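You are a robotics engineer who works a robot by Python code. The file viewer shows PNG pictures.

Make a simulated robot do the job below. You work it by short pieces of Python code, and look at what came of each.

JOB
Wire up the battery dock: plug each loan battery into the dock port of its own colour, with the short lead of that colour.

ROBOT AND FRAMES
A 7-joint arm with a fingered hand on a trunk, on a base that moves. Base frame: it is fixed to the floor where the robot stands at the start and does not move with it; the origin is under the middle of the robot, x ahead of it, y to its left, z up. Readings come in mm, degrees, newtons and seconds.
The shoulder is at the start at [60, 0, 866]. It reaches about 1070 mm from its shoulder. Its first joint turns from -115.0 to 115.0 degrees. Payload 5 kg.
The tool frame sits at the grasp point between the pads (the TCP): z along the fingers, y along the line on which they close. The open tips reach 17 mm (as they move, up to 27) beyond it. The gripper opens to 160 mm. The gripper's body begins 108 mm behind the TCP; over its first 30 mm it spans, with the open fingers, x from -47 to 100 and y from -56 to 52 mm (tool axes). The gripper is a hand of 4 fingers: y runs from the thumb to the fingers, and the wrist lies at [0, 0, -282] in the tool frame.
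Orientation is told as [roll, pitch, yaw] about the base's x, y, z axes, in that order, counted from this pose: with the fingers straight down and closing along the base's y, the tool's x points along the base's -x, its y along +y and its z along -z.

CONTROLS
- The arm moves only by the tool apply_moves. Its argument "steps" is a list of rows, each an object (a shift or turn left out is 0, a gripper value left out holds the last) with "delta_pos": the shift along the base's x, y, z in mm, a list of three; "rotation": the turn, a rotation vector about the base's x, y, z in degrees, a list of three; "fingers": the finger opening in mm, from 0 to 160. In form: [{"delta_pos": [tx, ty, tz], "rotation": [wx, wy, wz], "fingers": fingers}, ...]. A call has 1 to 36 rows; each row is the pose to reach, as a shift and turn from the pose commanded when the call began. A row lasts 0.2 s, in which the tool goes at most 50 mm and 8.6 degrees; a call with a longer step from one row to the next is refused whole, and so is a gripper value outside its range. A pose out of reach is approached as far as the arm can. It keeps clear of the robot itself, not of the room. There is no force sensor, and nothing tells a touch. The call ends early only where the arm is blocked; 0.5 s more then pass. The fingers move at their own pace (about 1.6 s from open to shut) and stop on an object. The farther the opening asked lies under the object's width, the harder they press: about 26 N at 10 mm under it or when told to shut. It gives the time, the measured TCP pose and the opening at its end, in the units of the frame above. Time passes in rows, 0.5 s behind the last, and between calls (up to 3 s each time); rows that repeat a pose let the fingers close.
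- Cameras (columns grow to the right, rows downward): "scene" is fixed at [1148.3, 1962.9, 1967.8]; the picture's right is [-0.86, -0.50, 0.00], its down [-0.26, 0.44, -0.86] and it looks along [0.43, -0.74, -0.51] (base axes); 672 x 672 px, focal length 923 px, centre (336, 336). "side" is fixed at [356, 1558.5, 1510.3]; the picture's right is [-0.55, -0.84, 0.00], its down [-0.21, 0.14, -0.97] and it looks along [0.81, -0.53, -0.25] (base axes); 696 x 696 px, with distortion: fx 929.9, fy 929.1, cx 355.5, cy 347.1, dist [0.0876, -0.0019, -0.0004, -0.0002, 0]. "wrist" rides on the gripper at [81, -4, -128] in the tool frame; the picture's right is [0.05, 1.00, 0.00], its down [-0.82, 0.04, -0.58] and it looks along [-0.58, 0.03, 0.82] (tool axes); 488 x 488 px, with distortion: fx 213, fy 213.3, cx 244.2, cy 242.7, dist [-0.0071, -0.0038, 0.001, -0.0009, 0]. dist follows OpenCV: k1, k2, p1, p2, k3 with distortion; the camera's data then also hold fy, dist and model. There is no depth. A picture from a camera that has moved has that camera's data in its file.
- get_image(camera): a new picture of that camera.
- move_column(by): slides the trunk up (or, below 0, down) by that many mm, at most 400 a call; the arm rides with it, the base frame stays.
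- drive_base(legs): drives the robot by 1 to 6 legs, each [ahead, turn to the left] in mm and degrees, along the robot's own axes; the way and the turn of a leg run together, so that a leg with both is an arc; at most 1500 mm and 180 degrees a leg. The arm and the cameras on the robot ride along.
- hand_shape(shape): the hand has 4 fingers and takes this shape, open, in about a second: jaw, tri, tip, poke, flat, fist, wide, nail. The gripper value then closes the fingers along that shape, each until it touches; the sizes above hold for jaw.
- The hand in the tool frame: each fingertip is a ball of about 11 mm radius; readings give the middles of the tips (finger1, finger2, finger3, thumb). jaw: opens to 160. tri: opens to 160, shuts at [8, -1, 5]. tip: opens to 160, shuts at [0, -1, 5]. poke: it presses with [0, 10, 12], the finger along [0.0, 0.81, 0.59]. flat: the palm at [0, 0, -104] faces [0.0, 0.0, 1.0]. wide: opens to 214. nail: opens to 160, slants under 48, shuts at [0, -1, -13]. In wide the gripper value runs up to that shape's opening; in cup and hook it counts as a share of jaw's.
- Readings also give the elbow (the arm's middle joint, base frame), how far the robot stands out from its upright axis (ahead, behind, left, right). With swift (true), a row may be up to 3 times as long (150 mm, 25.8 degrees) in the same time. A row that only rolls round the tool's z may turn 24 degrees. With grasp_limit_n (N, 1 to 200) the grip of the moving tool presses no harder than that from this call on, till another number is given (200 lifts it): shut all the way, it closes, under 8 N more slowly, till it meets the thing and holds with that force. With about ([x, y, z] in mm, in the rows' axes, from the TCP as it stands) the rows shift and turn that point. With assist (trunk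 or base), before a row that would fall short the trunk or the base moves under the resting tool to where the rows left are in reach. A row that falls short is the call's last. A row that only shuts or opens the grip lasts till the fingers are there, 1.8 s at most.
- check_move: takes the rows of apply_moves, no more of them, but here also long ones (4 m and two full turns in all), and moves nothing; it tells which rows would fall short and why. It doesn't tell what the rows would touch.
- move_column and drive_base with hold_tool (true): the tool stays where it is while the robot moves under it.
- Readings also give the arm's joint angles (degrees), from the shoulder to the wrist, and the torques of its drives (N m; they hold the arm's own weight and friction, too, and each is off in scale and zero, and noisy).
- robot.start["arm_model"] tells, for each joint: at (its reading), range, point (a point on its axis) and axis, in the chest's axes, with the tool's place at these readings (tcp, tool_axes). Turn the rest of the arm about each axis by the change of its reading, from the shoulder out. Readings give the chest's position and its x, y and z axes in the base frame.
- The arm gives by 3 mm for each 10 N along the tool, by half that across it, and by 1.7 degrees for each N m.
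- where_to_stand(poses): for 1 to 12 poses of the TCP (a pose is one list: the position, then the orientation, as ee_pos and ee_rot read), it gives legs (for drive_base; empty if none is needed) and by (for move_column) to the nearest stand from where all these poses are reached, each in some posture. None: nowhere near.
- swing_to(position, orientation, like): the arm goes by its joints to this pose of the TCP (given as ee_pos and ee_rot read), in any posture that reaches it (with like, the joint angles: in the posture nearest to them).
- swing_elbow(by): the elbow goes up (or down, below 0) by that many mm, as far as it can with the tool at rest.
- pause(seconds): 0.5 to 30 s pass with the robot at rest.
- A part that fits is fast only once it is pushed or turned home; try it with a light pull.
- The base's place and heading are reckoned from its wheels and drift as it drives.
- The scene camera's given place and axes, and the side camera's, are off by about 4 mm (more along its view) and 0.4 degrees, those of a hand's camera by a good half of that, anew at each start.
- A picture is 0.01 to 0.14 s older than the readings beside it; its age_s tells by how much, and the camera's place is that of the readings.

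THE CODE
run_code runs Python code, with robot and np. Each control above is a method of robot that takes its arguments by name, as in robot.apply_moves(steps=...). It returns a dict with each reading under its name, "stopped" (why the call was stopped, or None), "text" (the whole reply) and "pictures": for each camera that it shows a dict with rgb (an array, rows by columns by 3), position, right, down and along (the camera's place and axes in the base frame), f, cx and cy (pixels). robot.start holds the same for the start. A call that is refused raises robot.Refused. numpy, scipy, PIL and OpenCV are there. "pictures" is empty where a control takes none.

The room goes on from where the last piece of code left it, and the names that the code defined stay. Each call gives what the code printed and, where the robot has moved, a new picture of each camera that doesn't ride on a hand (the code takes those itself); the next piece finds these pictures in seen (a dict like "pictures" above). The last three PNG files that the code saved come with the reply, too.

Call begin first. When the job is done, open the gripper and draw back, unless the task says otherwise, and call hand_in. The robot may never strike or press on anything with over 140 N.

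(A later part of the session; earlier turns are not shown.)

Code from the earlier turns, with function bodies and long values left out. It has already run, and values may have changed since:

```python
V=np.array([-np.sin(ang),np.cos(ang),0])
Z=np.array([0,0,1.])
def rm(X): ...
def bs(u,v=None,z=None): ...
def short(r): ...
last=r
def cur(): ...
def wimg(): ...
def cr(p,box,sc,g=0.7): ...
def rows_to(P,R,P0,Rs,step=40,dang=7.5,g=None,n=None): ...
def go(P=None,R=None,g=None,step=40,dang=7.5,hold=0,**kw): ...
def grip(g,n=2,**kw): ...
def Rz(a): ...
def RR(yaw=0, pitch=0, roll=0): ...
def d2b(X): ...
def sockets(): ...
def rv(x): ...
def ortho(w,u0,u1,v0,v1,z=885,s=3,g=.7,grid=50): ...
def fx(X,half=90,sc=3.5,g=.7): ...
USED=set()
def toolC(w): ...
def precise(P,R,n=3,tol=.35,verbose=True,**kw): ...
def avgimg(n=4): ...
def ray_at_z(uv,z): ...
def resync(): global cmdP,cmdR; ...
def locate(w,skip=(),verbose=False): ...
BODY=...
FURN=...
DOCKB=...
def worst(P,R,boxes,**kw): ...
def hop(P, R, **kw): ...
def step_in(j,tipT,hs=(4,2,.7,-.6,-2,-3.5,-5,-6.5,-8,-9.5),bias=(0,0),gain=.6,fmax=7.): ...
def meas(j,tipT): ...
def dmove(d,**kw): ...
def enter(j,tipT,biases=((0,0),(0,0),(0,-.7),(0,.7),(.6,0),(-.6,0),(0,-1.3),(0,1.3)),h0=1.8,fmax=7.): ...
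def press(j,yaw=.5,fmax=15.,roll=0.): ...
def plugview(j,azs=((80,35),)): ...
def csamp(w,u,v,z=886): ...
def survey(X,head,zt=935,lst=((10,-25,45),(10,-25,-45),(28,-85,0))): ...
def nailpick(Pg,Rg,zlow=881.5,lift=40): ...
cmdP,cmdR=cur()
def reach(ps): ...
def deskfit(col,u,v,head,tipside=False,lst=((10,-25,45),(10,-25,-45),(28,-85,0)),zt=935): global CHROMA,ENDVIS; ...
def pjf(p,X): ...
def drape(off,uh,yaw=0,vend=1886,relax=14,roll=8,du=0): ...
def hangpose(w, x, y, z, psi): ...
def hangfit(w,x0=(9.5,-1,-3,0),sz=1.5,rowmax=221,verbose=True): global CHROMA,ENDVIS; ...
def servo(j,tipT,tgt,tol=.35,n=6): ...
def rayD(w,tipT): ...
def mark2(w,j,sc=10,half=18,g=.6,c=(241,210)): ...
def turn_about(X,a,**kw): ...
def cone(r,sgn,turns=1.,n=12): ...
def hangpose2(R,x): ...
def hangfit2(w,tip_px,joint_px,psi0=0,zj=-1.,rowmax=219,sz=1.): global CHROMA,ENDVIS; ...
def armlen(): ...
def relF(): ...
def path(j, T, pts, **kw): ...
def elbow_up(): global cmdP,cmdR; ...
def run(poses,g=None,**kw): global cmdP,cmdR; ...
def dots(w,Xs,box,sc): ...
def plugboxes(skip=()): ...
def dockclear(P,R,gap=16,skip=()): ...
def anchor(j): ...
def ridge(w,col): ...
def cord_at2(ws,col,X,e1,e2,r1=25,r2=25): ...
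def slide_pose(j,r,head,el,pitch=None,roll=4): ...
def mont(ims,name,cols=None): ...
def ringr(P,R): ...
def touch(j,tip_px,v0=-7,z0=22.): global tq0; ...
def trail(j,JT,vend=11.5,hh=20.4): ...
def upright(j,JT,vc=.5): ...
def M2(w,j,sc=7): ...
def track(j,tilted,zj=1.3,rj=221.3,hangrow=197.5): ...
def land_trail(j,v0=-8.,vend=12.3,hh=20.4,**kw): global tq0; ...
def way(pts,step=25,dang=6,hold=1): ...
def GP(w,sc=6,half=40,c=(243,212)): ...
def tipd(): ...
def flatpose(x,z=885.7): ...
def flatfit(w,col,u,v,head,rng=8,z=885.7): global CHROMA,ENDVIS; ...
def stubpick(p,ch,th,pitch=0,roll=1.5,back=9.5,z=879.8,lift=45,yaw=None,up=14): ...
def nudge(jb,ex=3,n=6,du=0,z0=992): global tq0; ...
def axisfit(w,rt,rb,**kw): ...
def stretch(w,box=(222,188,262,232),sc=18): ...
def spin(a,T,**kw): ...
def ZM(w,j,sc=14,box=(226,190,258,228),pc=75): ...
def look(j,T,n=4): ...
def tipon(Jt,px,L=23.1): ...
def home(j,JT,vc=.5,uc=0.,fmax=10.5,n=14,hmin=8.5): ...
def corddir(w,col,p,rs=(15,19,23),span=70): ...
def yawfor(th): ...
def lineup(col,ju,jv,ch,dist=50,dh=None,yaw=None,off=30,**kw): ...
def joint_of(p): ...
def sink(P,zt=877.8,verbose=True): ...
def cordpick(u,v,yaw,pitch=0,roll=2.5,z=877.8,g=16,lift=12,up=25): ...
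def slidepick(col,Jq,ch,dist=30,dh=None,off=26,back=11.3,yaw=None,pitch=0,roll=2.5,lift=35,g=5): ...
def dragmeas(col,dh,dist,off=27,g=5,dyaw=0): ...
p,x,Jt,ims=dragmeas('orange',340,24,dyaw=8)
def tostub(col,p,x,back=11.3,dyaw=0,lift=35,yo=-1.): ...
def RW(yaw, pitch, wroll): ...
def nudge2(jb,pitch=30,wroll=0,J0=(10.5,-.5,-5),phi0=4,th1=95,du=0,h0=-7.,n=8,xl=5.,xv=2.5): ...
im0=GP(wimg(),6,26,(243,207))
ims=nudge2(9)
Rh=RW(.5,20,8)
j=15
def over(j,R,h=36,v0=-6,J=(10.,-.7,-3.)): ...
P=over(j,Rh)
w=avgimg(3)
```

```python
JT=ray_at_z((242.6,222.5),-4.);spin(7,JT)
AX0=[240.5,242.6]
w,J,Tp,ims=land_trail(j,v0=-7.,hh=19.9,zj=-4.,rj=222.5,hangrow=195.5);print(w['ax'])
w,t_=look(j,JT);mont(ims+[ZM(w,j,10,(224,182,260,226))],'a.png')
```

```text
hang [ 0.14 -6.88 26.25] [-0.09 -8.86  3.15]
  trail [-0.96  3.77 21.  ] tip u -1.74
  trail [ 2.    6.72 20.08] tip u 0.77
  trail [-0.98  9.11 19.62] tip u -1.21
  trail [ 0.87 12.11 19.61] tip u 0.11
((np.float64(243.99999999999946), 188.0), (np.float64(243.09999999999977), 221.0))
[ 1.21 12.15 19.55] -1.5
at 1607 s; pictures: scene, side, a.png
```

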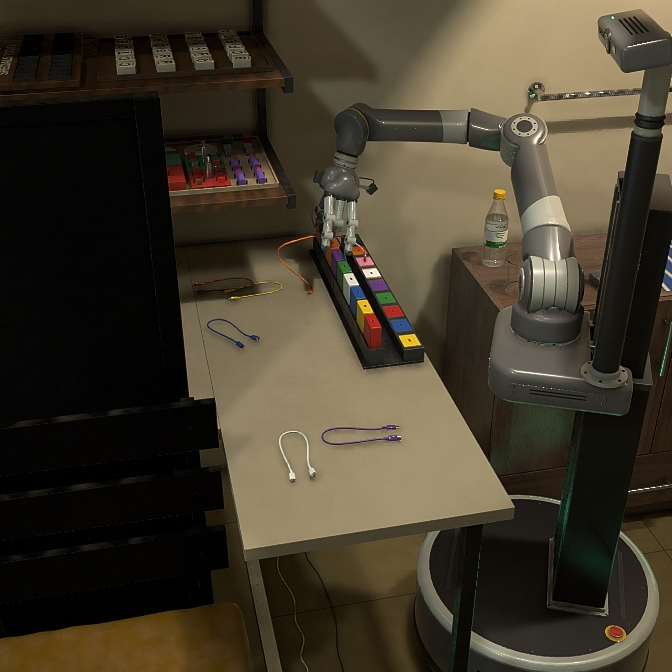

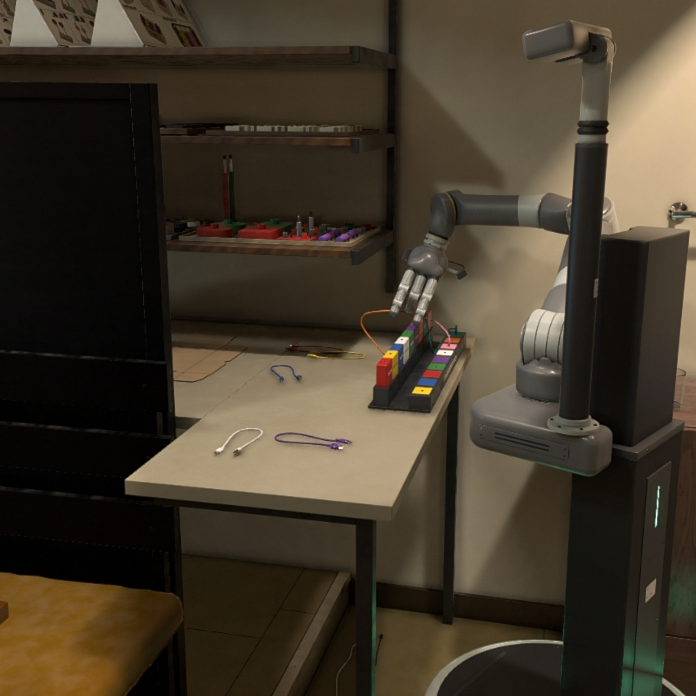

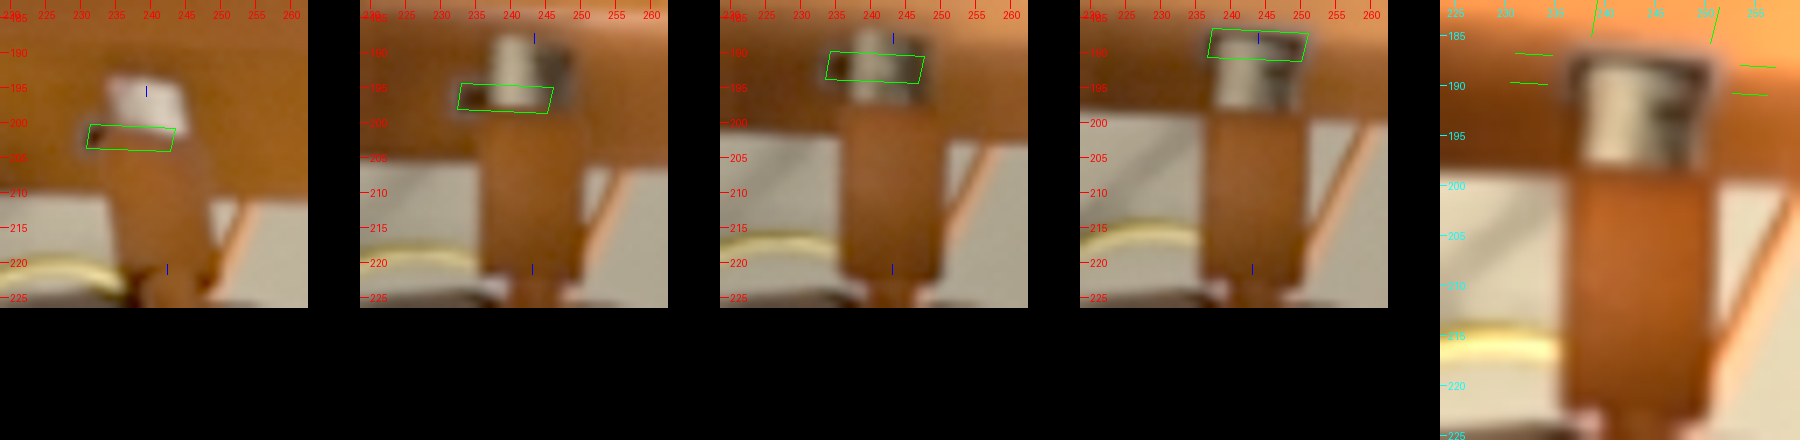

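```python
JT=ray_at_z((243.,222.5),-4.);BX=(224,186,260,230)
ims=[ZM(w,j,10,BX)]
for tg in ((0,13,19.4),(0,9,20.2),(0,5.5,20.5),(0,2.7,20.6),(0,.6,20.4)):
    dmove((np.array(tg)-t_)*[.5,.9,.7]);w,t_=look(j,JT,2);ims.append(ZM(w,j,10,BX))
mont(ims[1:],'a.png')
```

```text
[-0.03 12.14 20.46] -2.0
[ 0.76  9.3  20.28] -1.3
[ 1.39  6.68 20.42] -0.2
[-0.31  2.94 21.24] 0.9
[ 0.12 -0.28 21.48] 0.8
at 1611 s; pictures: scene, side, a.png
```

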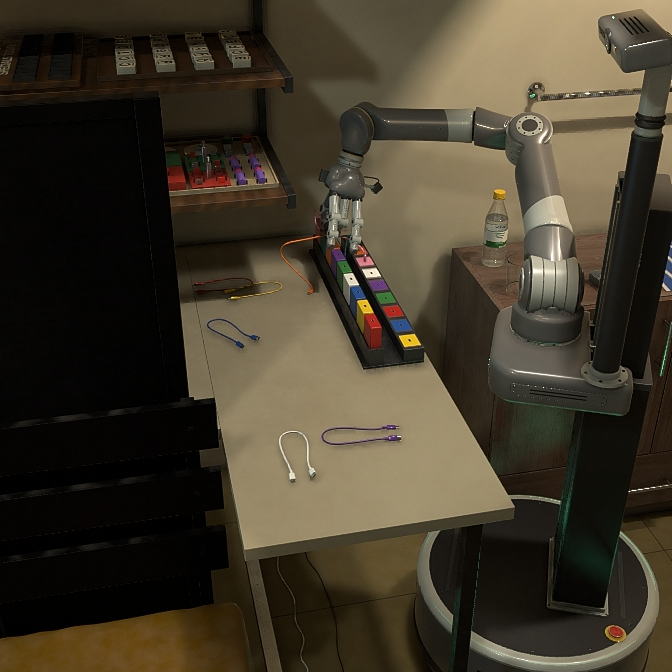

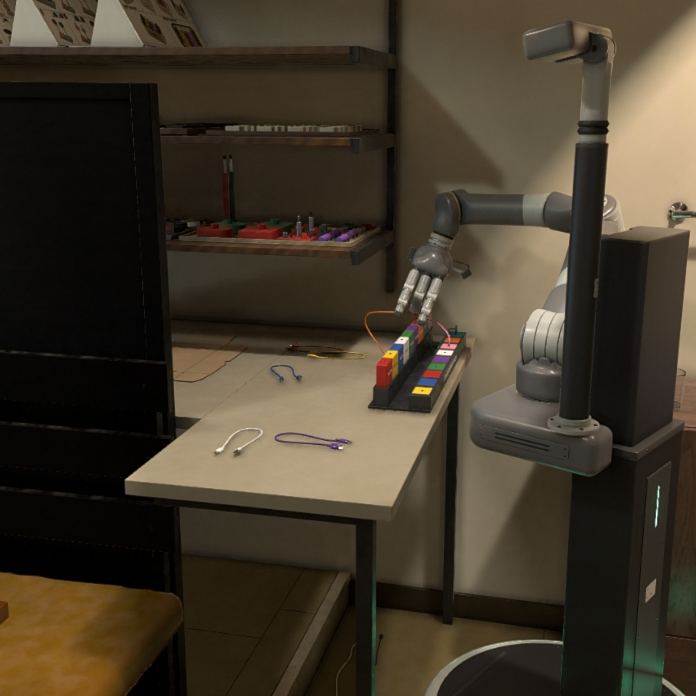

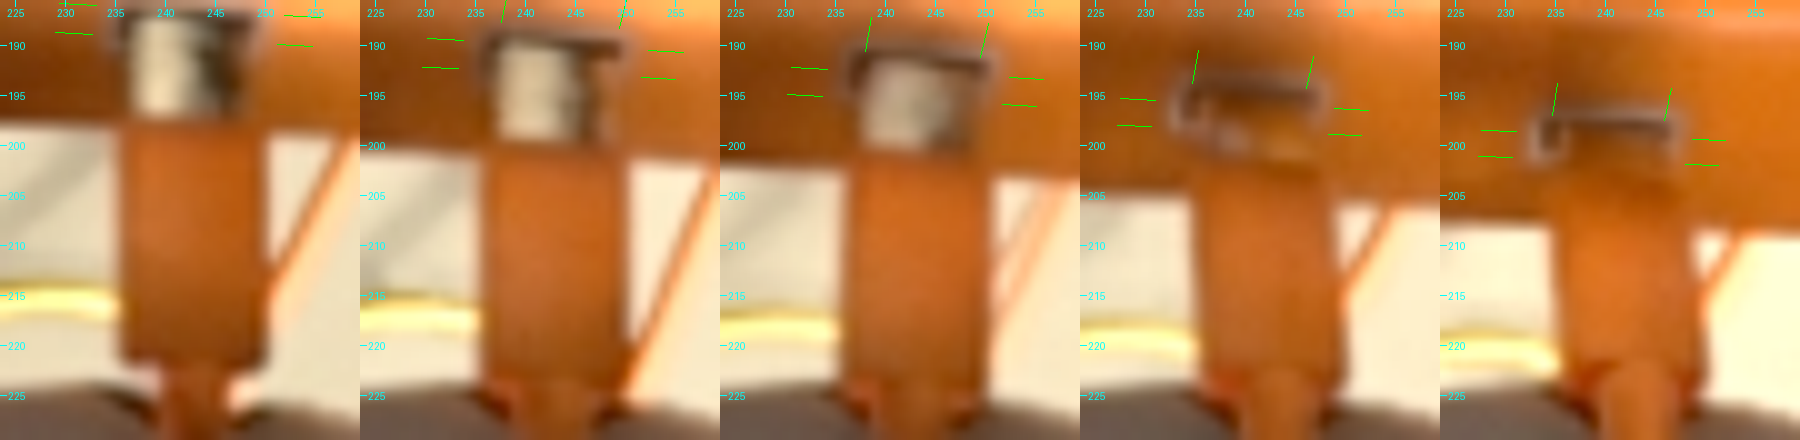

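```python
def push(j,JT,vc=.5,uc=0.,fmax=5,n=8,hmin=14,dz=1.4):
    w,t_=meas(j,JT);ims=[]
    for k in range(n):
        e=np.array([uc,vc,0])-t_;dmove([e[0]*.45,e[1]*.5,-dz]);w,t_=look(j,JT,2);ims.append(ZM(w,j,7,(224,192,260,240)))
        if relF()>fmax or t_[2]<hmin or np.linalg.norm(cur()[0]-cmdP)>11:break
    return ims
ims=push(j,JT,hmin=15.5);mont(ims,'a.png')
```

```text
[-0.28  1.15 20.93] 2.4
[-0.13  0.55 20.84] 3.7
[ 0.02  1.11 20.5 ] 4.2
[ 0.01  1.22 20.16] 5.7
at 1613 s; pictures: scene, side, a.png
```

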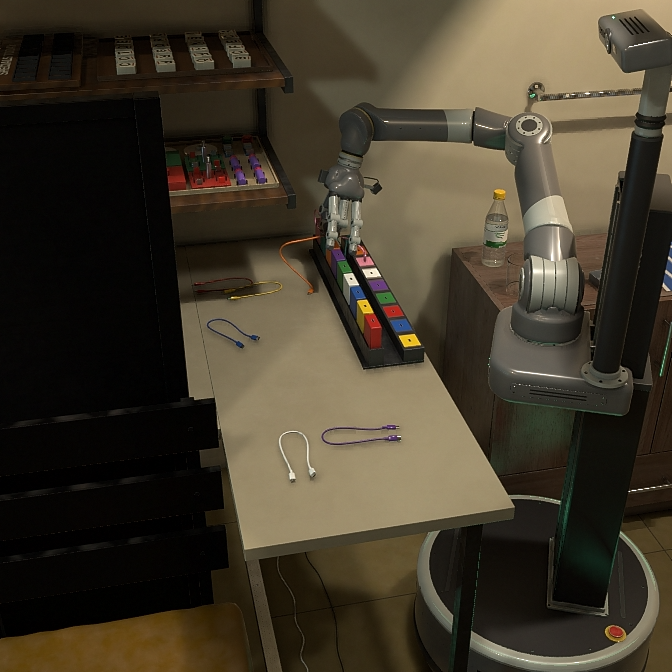

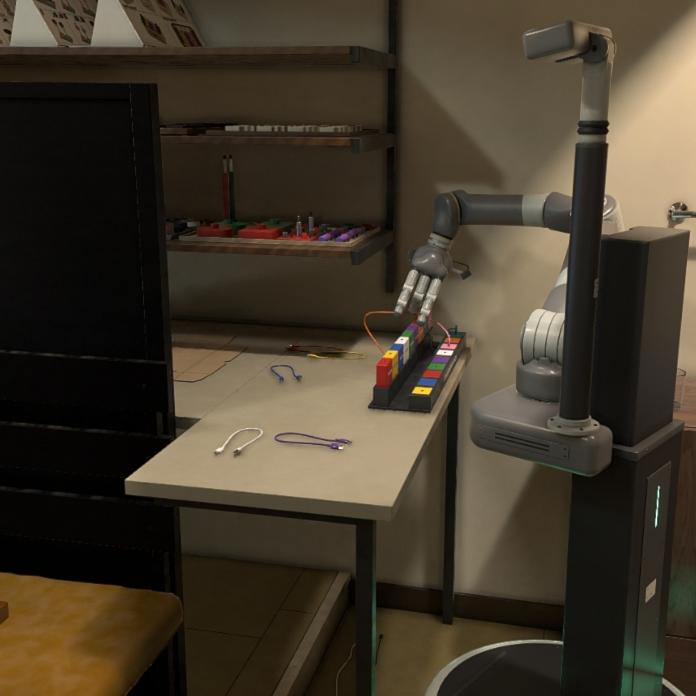

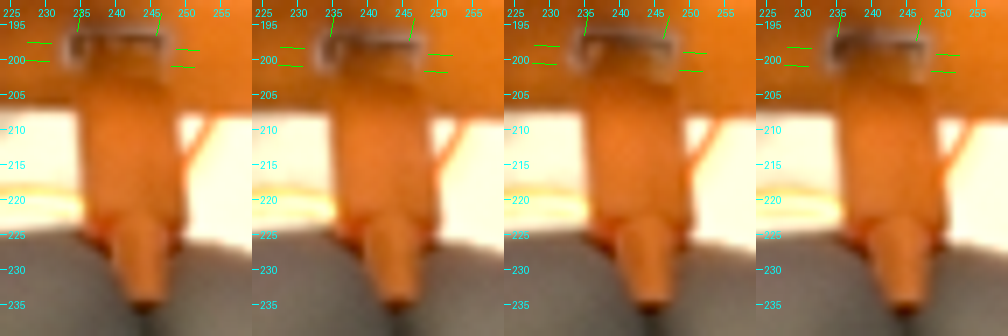

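```python
ims=push(j,JT,fmax=8.6,hmin=13,n=6);mont(ims,'a.png')
```

```text
STOP None err [-0.73  0.98  8.17] 0.5357587116240201 [82.5, 58.8, 84.6, 86.5, -67.5, 88.1, -147.8]
[ 0.04  1.22 19.98] 6.8
STOP None err [-1.47  0.67  8.27] 0.6300494372244281 [82.5, 58.8, 84.6, 86.5, -67.5, 88.0, -147.8]
[ 0.07  1.31 19.52] 8.3
[-0.68 -0.84 14.41] 4.7
[-0.16 -0.16 14.24] 5.5
[-0.15  0.87 11.04] 4.5
at 1616 s; pictures: scene, side, a.png
```

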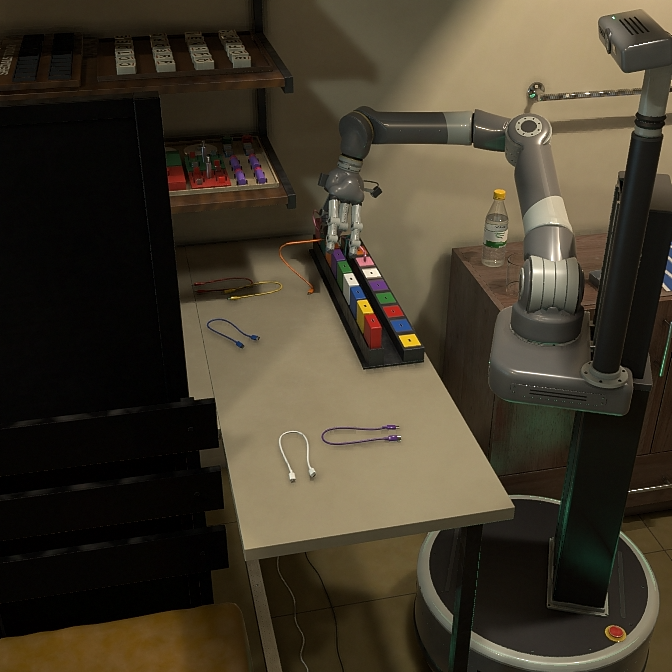

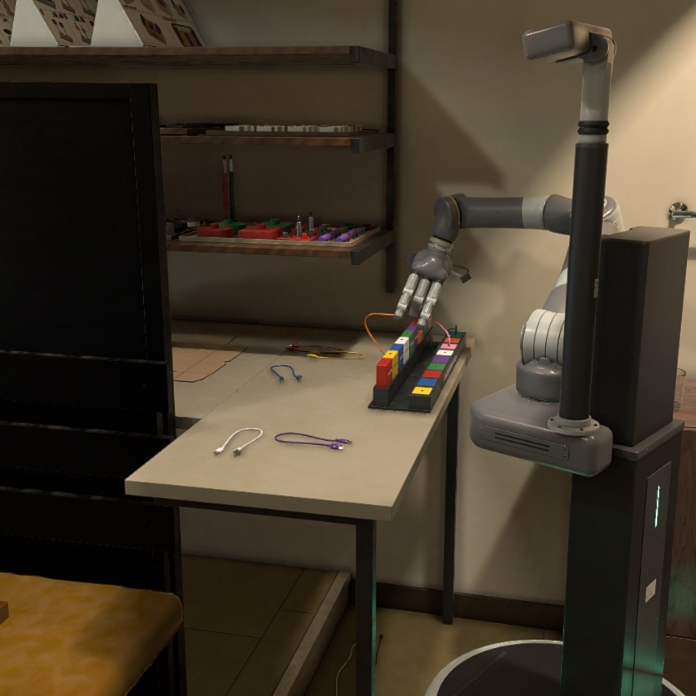

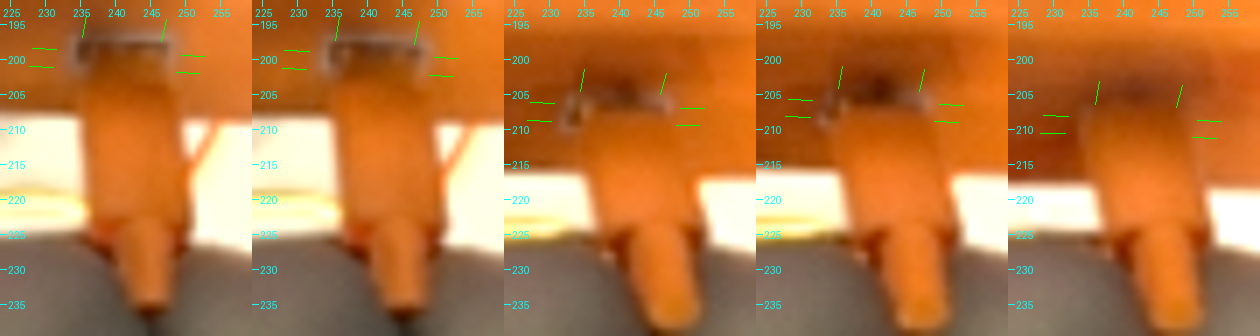

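```python
ims=push(j,JT,vc=.3,uc=.6,fmax=9,hmin=7.5,n=6)
def unload(j,JT):
    w,t_=meas(j,JT);hb=t_[2]
    for k in range(7):
        dmove([0,0,2.]);w,t_=meas(j,JT)
        if relF()<1.5 or t_[2]>hb+2.3:break
    print('  unloaded',t_,'%.1f'%relF());return ZM(w,j,7,(224,192,260,240))
ims.append(unload(j,JT));mont(ims,'a.png')
```

```text
[-0.06 -0.1  10.66] 4.9
[ 0.2   0.11 10.2 ] 6.5
STOP None err [-1.59 -1.31  7.87] 0.4421446102395436 [82.5, 59.4, 84.0, 87.0, -67.5, 87.2, -147.4]
[ 0.22  0.23 10.11] 6.9
STOP None err [-2.18  0.54  8.37] 0.4421446102395436 [82.4, 59.4, 83.9, 87.0, -67.6, 87.2, -147.4]
[0.26 0.62 9.54] 8.2
STOP None err [-2.2   0.99  9.27] 0.4421446102395436 [82.3, 59.4, 83.9, 87.0, -67.6, 87.1, -147.3]
[0.41 0.98 9.06] 9.2
  unloaded [ 0.58 -0.16 11.56] 2.0
at 1621 s; pictures: scene, side, a.png
```

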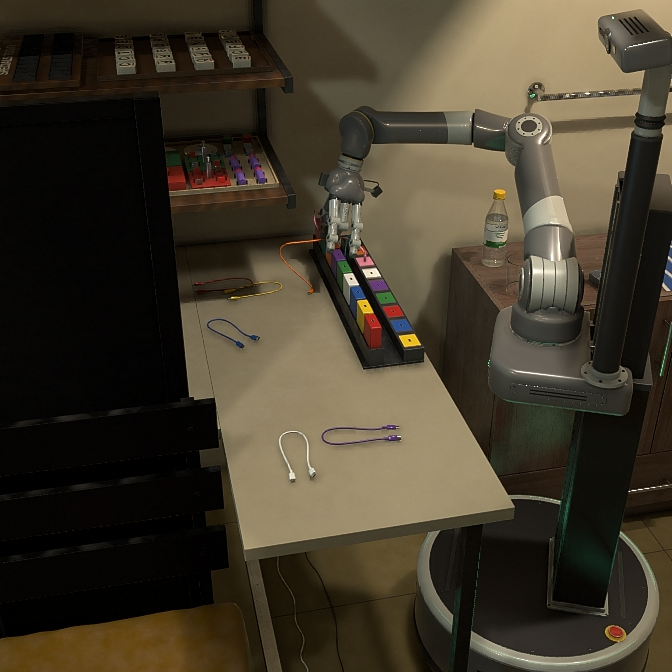

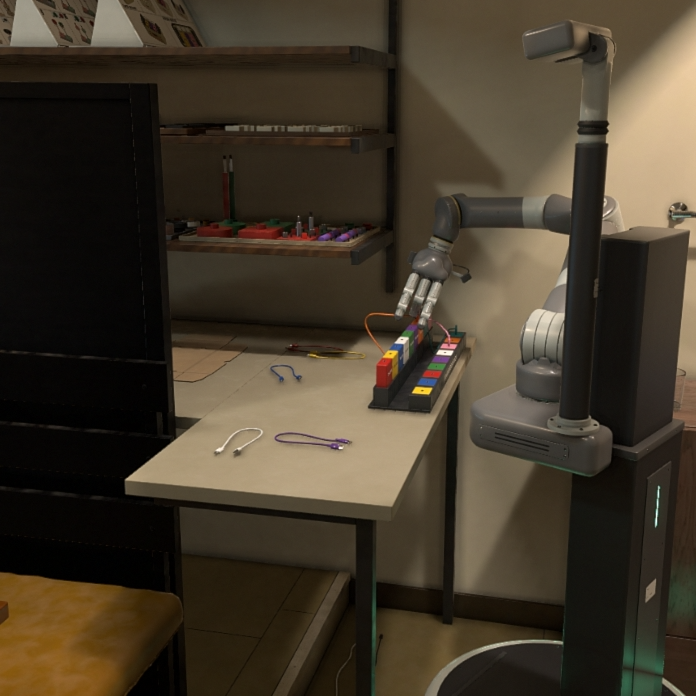

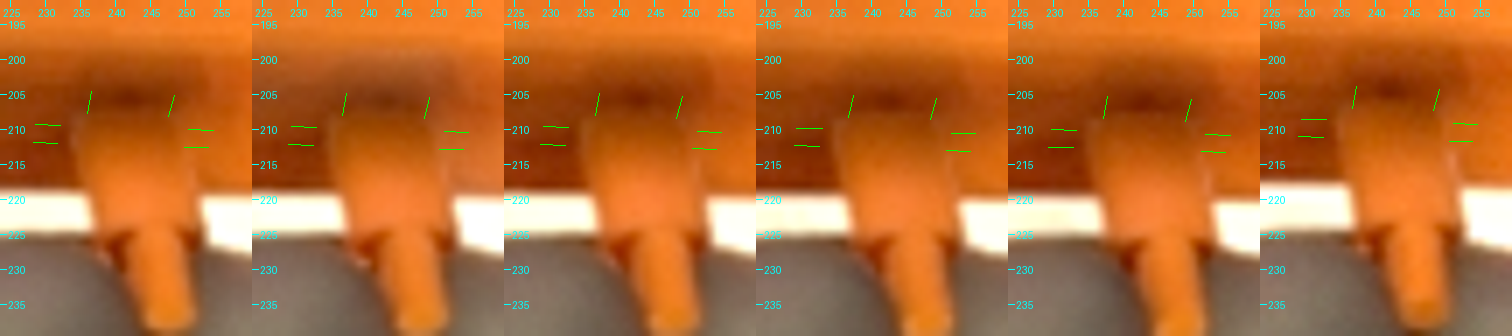

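```python
grip(18,4,grasp_limit_n=200);USED.add(15);resync()
go(cmdP+Z*30,step=6);go(cmdP+Z*20-V*5,step=8,hold=2)
go(bs(1300,1760,1060),RR(0,12,0),hold=1) if worst(bs(1300,1760,1060),RR(0,12,0),FURN,gap=18)[1]>12 else go(bs(1300,1745,1060),RR(0,14,0),hold=1)
w=avgimg(2);locate(w)
mont([w['rgb']]+fx(bs(1330,1780,930),half=48,sc=6),'a.png')
```

```text
at 1627 s; pictures: scene, side, a.png
```

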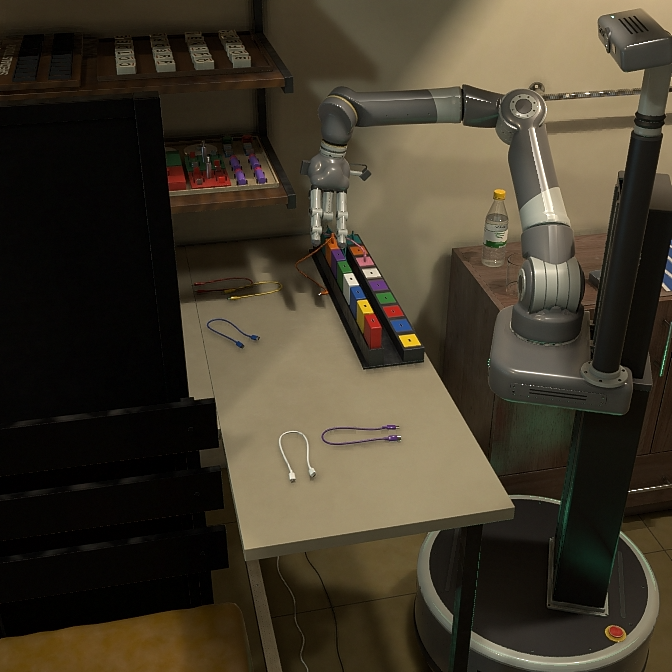

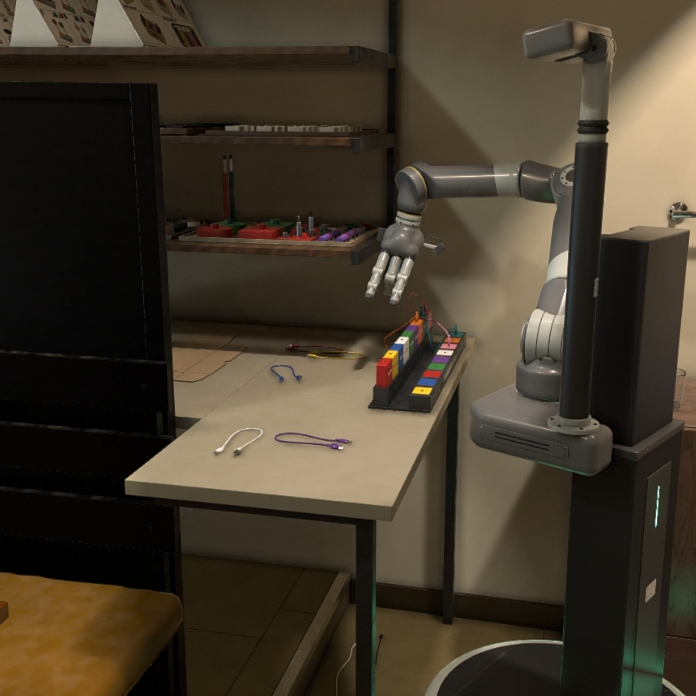

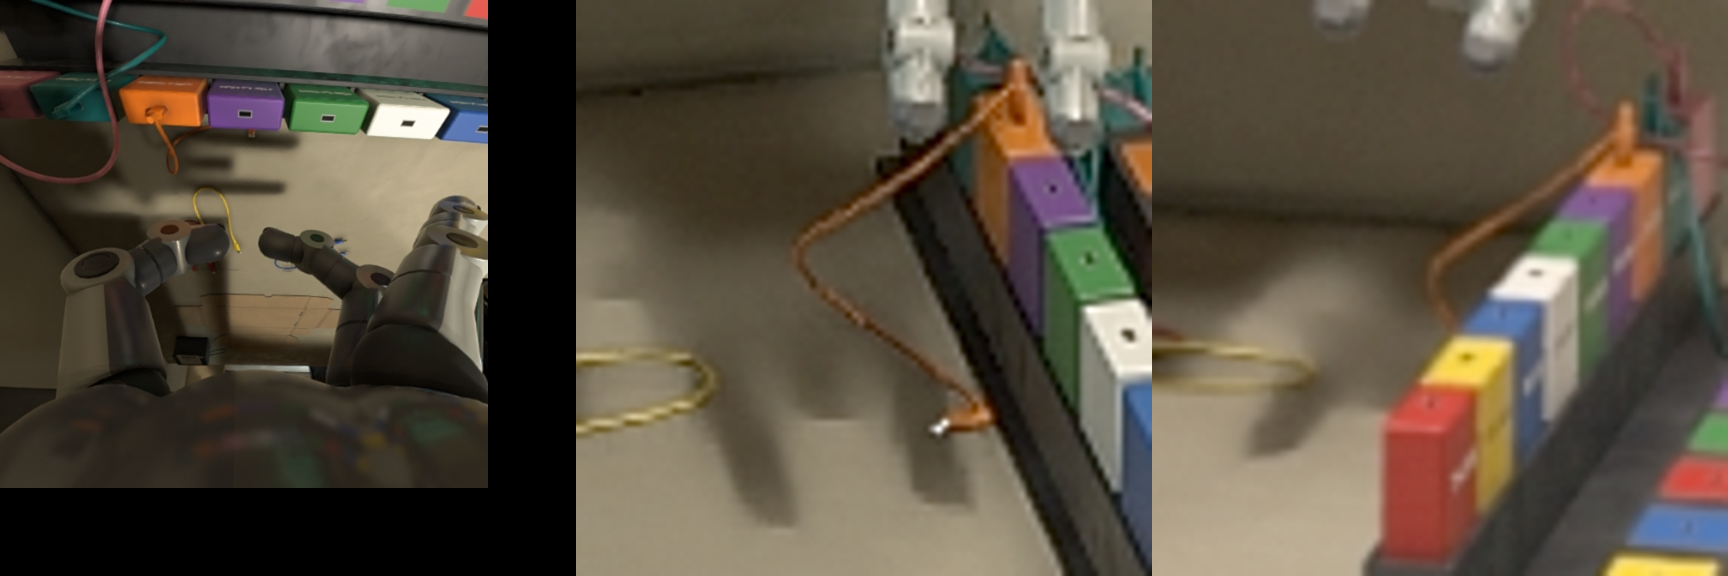

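```python
def safeway(pts,step=25,dang=6,hold=1,gap=None,mind=4,skip=()):
    ps=[];p0=(cmdP,cmdR)
    for p in pts: ps+=rows_to(p[0],p[1],*p0,step,dang);p0=p
    B_={k:v for k,v in {**DOCKB,**plugboxes(skip)}.items() if not k.startswith('desk')};g=last['finger_gap'] if gap is None else gap
    ds=[worst(P,R,B_,gap=max(g,2),shut=g<1,shape='nail') for P,R in ps];i=int(np.argmin([d[1] for d in ds]))
    df=[worst(P,R,FURN,gap=g) for P,R in ps];k=int(np.argmin([d[1] for d in df]))
    print('min dock',ds[i],rm(ps[i][0]),'furn',df[k],rm(ps[k][0]))
    if ds[i][1]<mind or df[k][1]<8: raise RuntimeError('not clear')
    ps+=[ps[-1]]*hold
    for i in range(0,len(ps),36): r=run(ps[i:i+36])
    return r
for ya in (-165,-170,-175):
    for pi in (0,-4):print(ya,pi,dockclear(bs(1285,1752,890),RR(ya,pi,2.5),20))
safeway([(bs(1120,1750,1060),RR(0,8,0)),(bs(1070,1850,1010),RR(-20,0,0)),(bs(1070,1860,980),RR(-90,0,0)),(bs(1080,1850,950),RR(-170,0,0)),(bs(1130,1790,935),RR(-172,-6,2)),(bs(1180,1775,930),RR(-172,-7,2)),(bs(1270,1772,925),RR(-172,-6,2))],step=30,dang=7)
w=avgimg(2);print(last['joint angles'])
mont([w['rgb'],ortho(w,1230,1370,1715,1815,z=885.5,s=7,grid=10)],'a.png')
```

```text
-165 0 (('bats', -1.7, [-30, 43, -85]), ('desk', -3.6, [-30, 100, 4]), ('shelf1', 13.0, [0, 0, -262]))
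-165 -4 (('bats', -7.5, [-30, 43, -85]), ('bats', -7.5, [-30, 43, -85]), ('shelf1', 29.9, [0, 0, -235]))
-170 0 (('bats', -5.7, [-30, 43, -85]), ('bats', -5.7, [-30, 43, -85]), ('shelf1', 12.0, [0, 0, -262]))
-170 -4 (('bats', -11.6, [-30, 43, -85]), ('bats', -11.6, [-30, 43, -85]), ('shelf1', 29.3, [0, 0, -235]))
-175 0 (('bats', -9.4, [-30, 43, -85]), ('bats', -9.4, [-30, 43, -85]), ('shelf1', 11.0, [0, 0, -262]))
-175 -4 (('bats', -15.4, [-30, 43, -85]), ('bats', -15.4, [-30, 43, -85]), ('shelf1', 28.7, [0, 0, -235]))
min dock ('bats', 10.7, [-30, 70, -58]) [1270. 1772.  925.] furn ('shelf1', 15.5, [0, 0, -235]) [1270. 1772.  925.]
[55.3, 33.8, 49.7, 100.5, -44.8, 62.3, 44.2]
at 1637 s; pictures: scene, side, a.png
```

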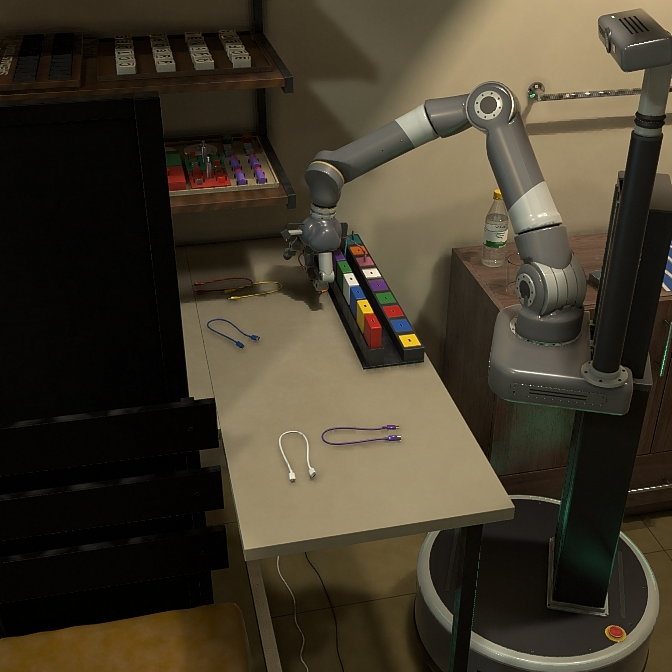

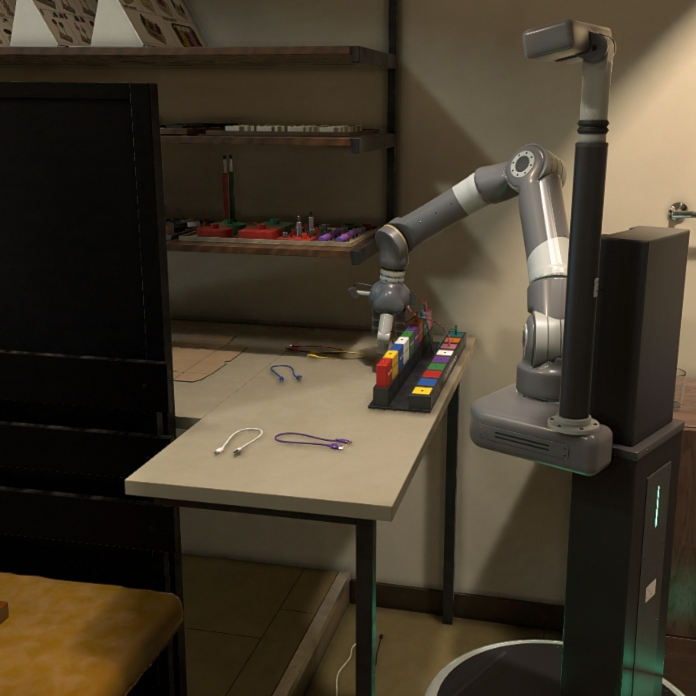

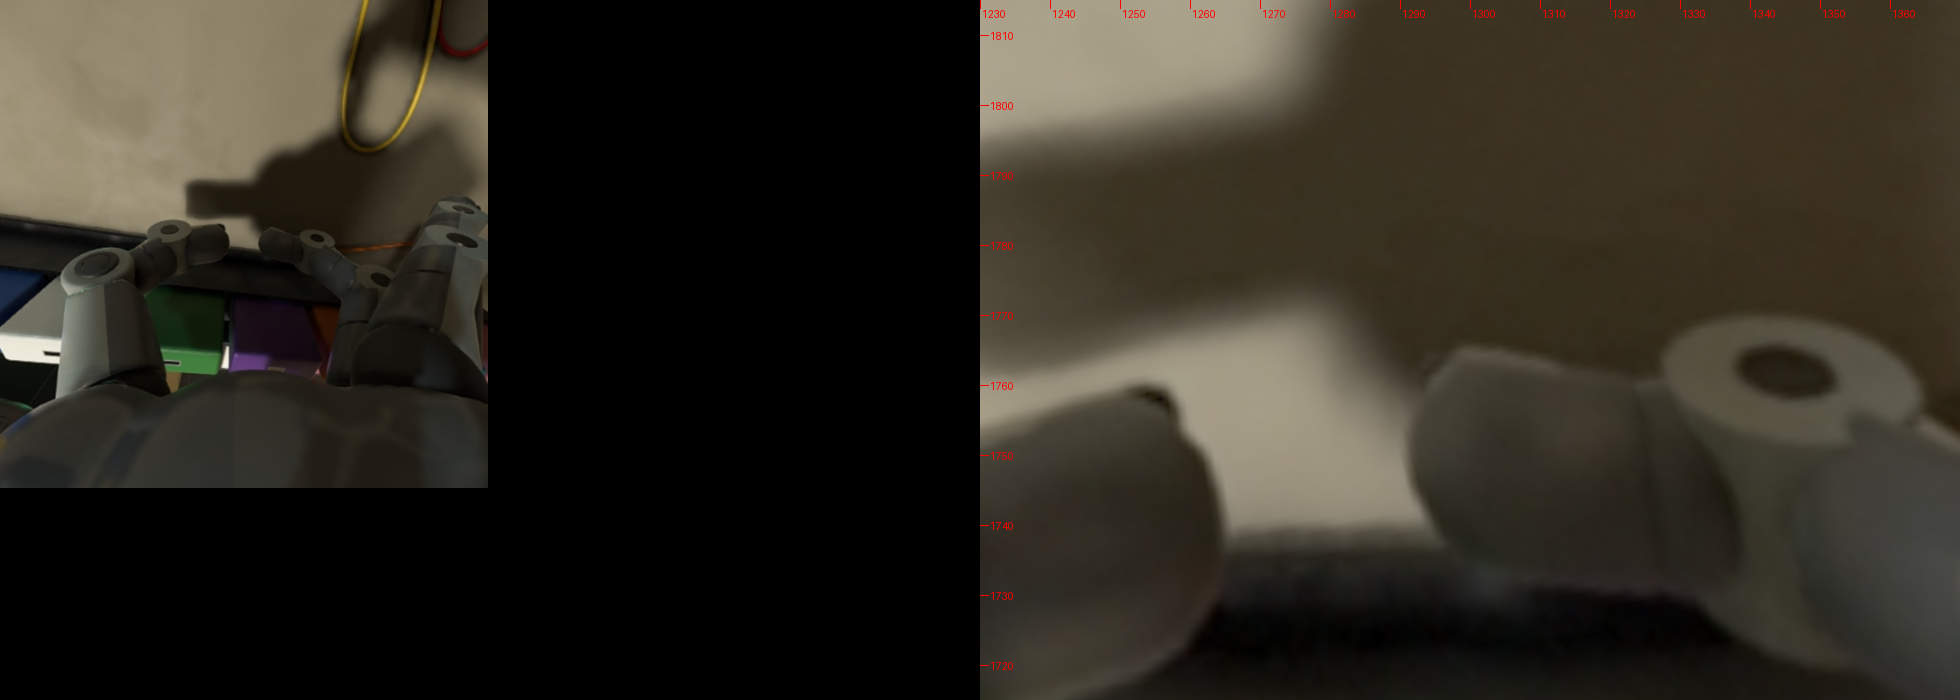

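```python
safeway([(bs(1300,1768,935),RR(-165,-6,2))],step=10,dang=3);grip(30,3)
w=avgimg(2)
mont([cr(w,(150,160,400,320),4),ortho(w,1260,1370,1720,1800,z=885.5,s=8,grid=10)],'a.png')
print(BODY)
```

```text
min dock ('bats', 9.9, [0, -62, -47]) [1300. 1768.  935.] furn ('shelf1', 16.6, [0, 0, -235]) [1277.5 1771.   927.5]
[[ -20.   -26.  -125.    32. ]
 [ -20.   -26.  -145.    32. ]
 [ -20.    26.  -125.    32. ]
 [ -20.    26.  -145.    32. ]
 [  20.   -26.  -125.    32. ]
 [  20.   -26.  -145.    32. ]
 [  20.    26.  -125.    32. ]
 [  20.    26.  -145.    32. ]
 [ -52.     0.  -137.    16. ]
 [  88.    -4.  -137.    20. ]
 [  62.    -2.  -138.    12. ]
 [   0.     0.  -175.    38. ]
 [   0.     0.  -195.    38. ]
 [   0.     0.  -215.    38. ]
 [   0.     0.  -235.    58. ]
 [   0.     0.  -262.5   58. ]
 [   0.     0.  -290.    58. ]]
at 1640 s; pictures: scene, side, a.png
```

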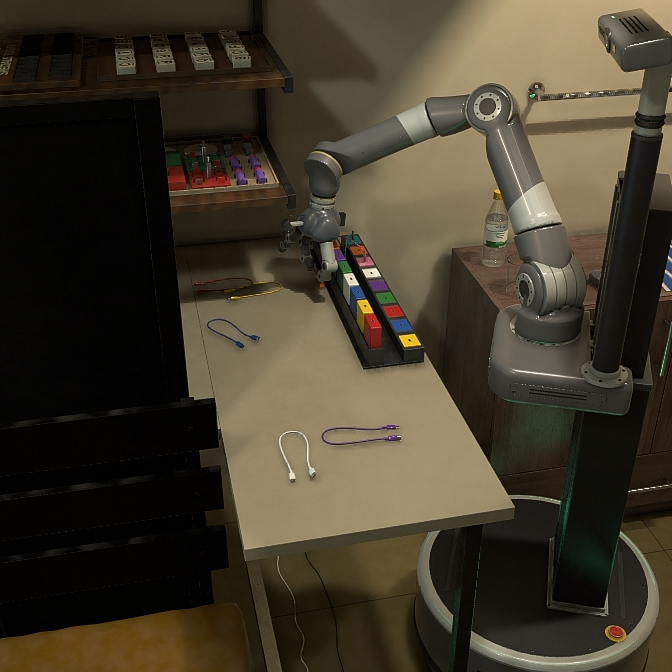

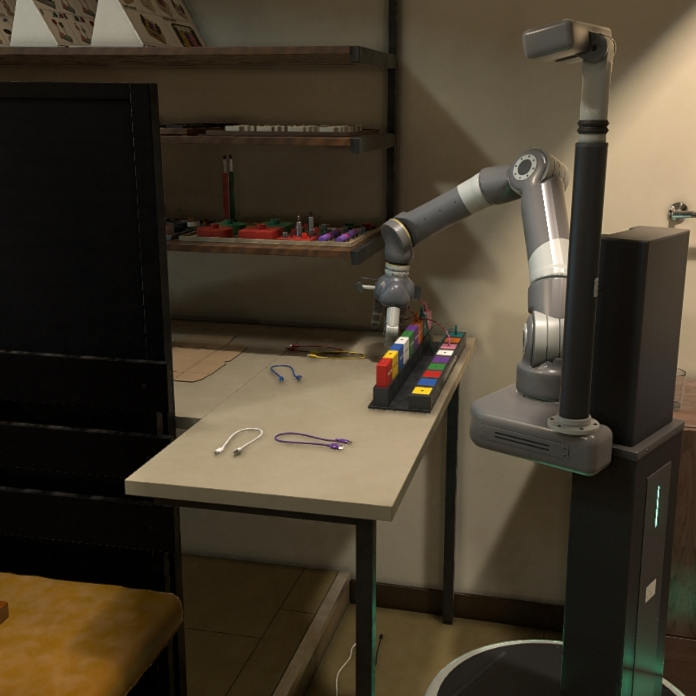

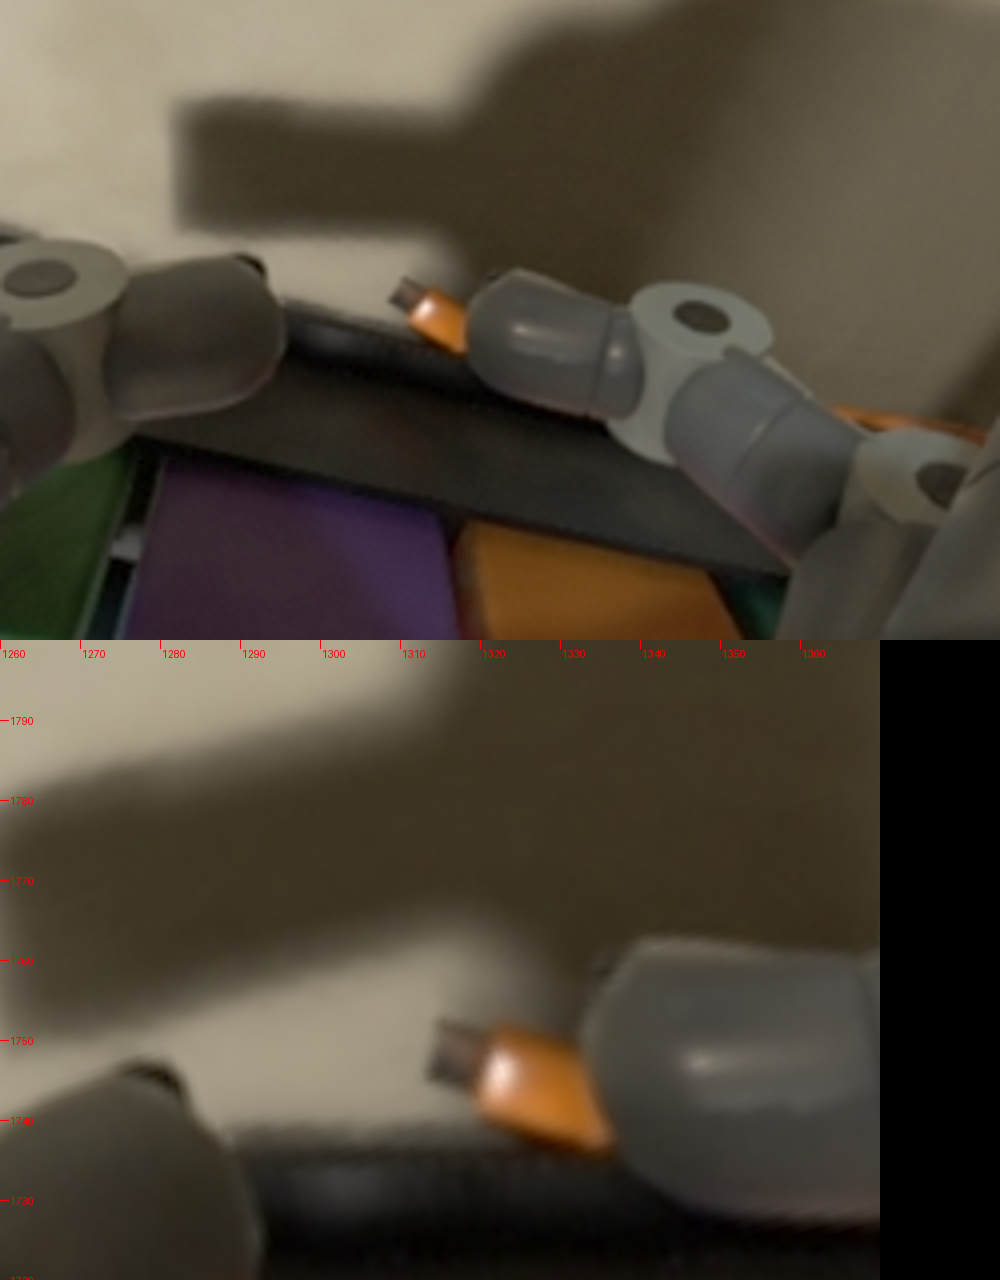

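```python
grip(16,3)
safeway([(bs(1270,1772,930),RR(-172,-6,2)),(bs(1180,1775,932),RR(-172,-7,2)),(bs(1130,1790,940),RR(-172,-6,2)),(bs(1080,1850,960),RR(-165,0,0)),(bs(1070,1860,990),RR(-90,0,0)),(bs(1080,1830,1010),RR(-20,3,0)),(bs(1150,1790,1010),RR(-15,10,0))],step=30,dang=7)
ws=[]
for P_,R_ in ((bs(1250,1775,1000),RR(-25,8,0)),(bs(1320,1752,1030),RR(-10,0,0)),(bs(1400,1752,1090),RR(-10,0,0))):
    safeway([(P_,R_)],step=20);w=avgimg(2);locate(w);ws.append(w)
mont([cr(w,(94,40,394,260),2.2) for w in ws]+fx(bs(1350,1770,920),half=40,sc=6),'a.png')
```

```text
min dock ('bats', 11.4, [-30, 70, -58]) [1270. 1772.  930.] furn ('shelf1', 15.5, [0, 0, -235]) [1270. 1772.  930.]
min dock ('bats', 33.6, [0, -39, -13]) [1250. 1775. 1000.] furn ('shelf1', -4.6, [-52, 0, -137]) [1216.67 1780.   1003.33]
Traceback (most recent call last):
  File "code239", line 5, in <module>
    safeway([(P_,R_)],step=20);w=avgimg(2);locate(w);ws.append(w)
    ~~~~~~~^^^^^^^^^^^^^^^^^^^
  File "code237", line 8, in safeway
    if ds[i][1]<mind or df[k][1]<8: raise RuntimeError('not clear')
                                    ^^^^^^^^^^^^^^^^^^^^^^^^^^^^^^^
RuntimeError: not clear
at 1650 s; pictures: scene, side
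```

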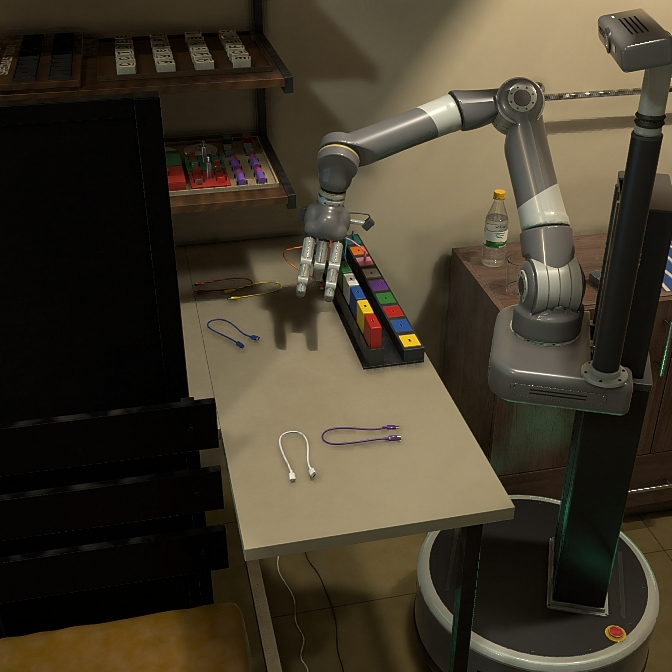

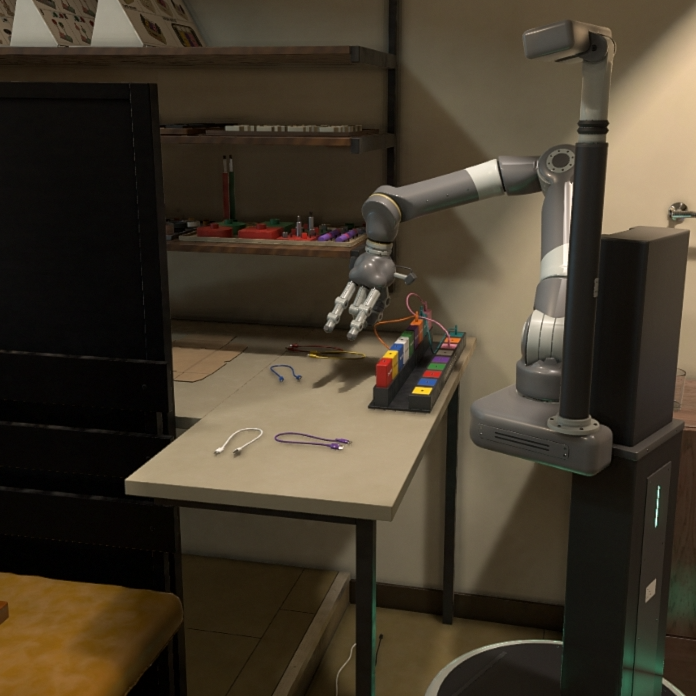

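```python
ws=[]
for P_,R_ in ((bs(1130,1790,1080),RR(-90,0,0)),(bs(1170,1790,1010),RR(-90,10,0)),(bs(1165,1830,935),RR(-90,22,0))):
    safeway([(P_,R_)],step=25);w=avgimg(2);locate(w);ws.append(w)
mont([cr(w,(134,110,354,290),3) for w in ws]+fx(bs(1350,1770,920),half=40,sc=6),'a.png')
```

```text
min dock ('bats', 56.5, [0, -39, -13]) [1148.46 1790.   1015.38] furn ('shelf1', 35.4, [-52, 0, -137]) [1134.62 1790.   1063.85]
min dock ('bats', 37.4, [0, -39, -13]) [1170. 1790. 1010.] furn ('shelf1', 26.8, [-52, 0, -137]) [1170. 1790. 1010.]
min dock ('bats', 25.2, [0, -62, -47]) [1166.25 1820.    953.75] furn ('shelf1', 28.3, [-52, 0, -137]) [1168.75 1800.    991.25]
at 1656 s; pictures: scene, side, a.png
```

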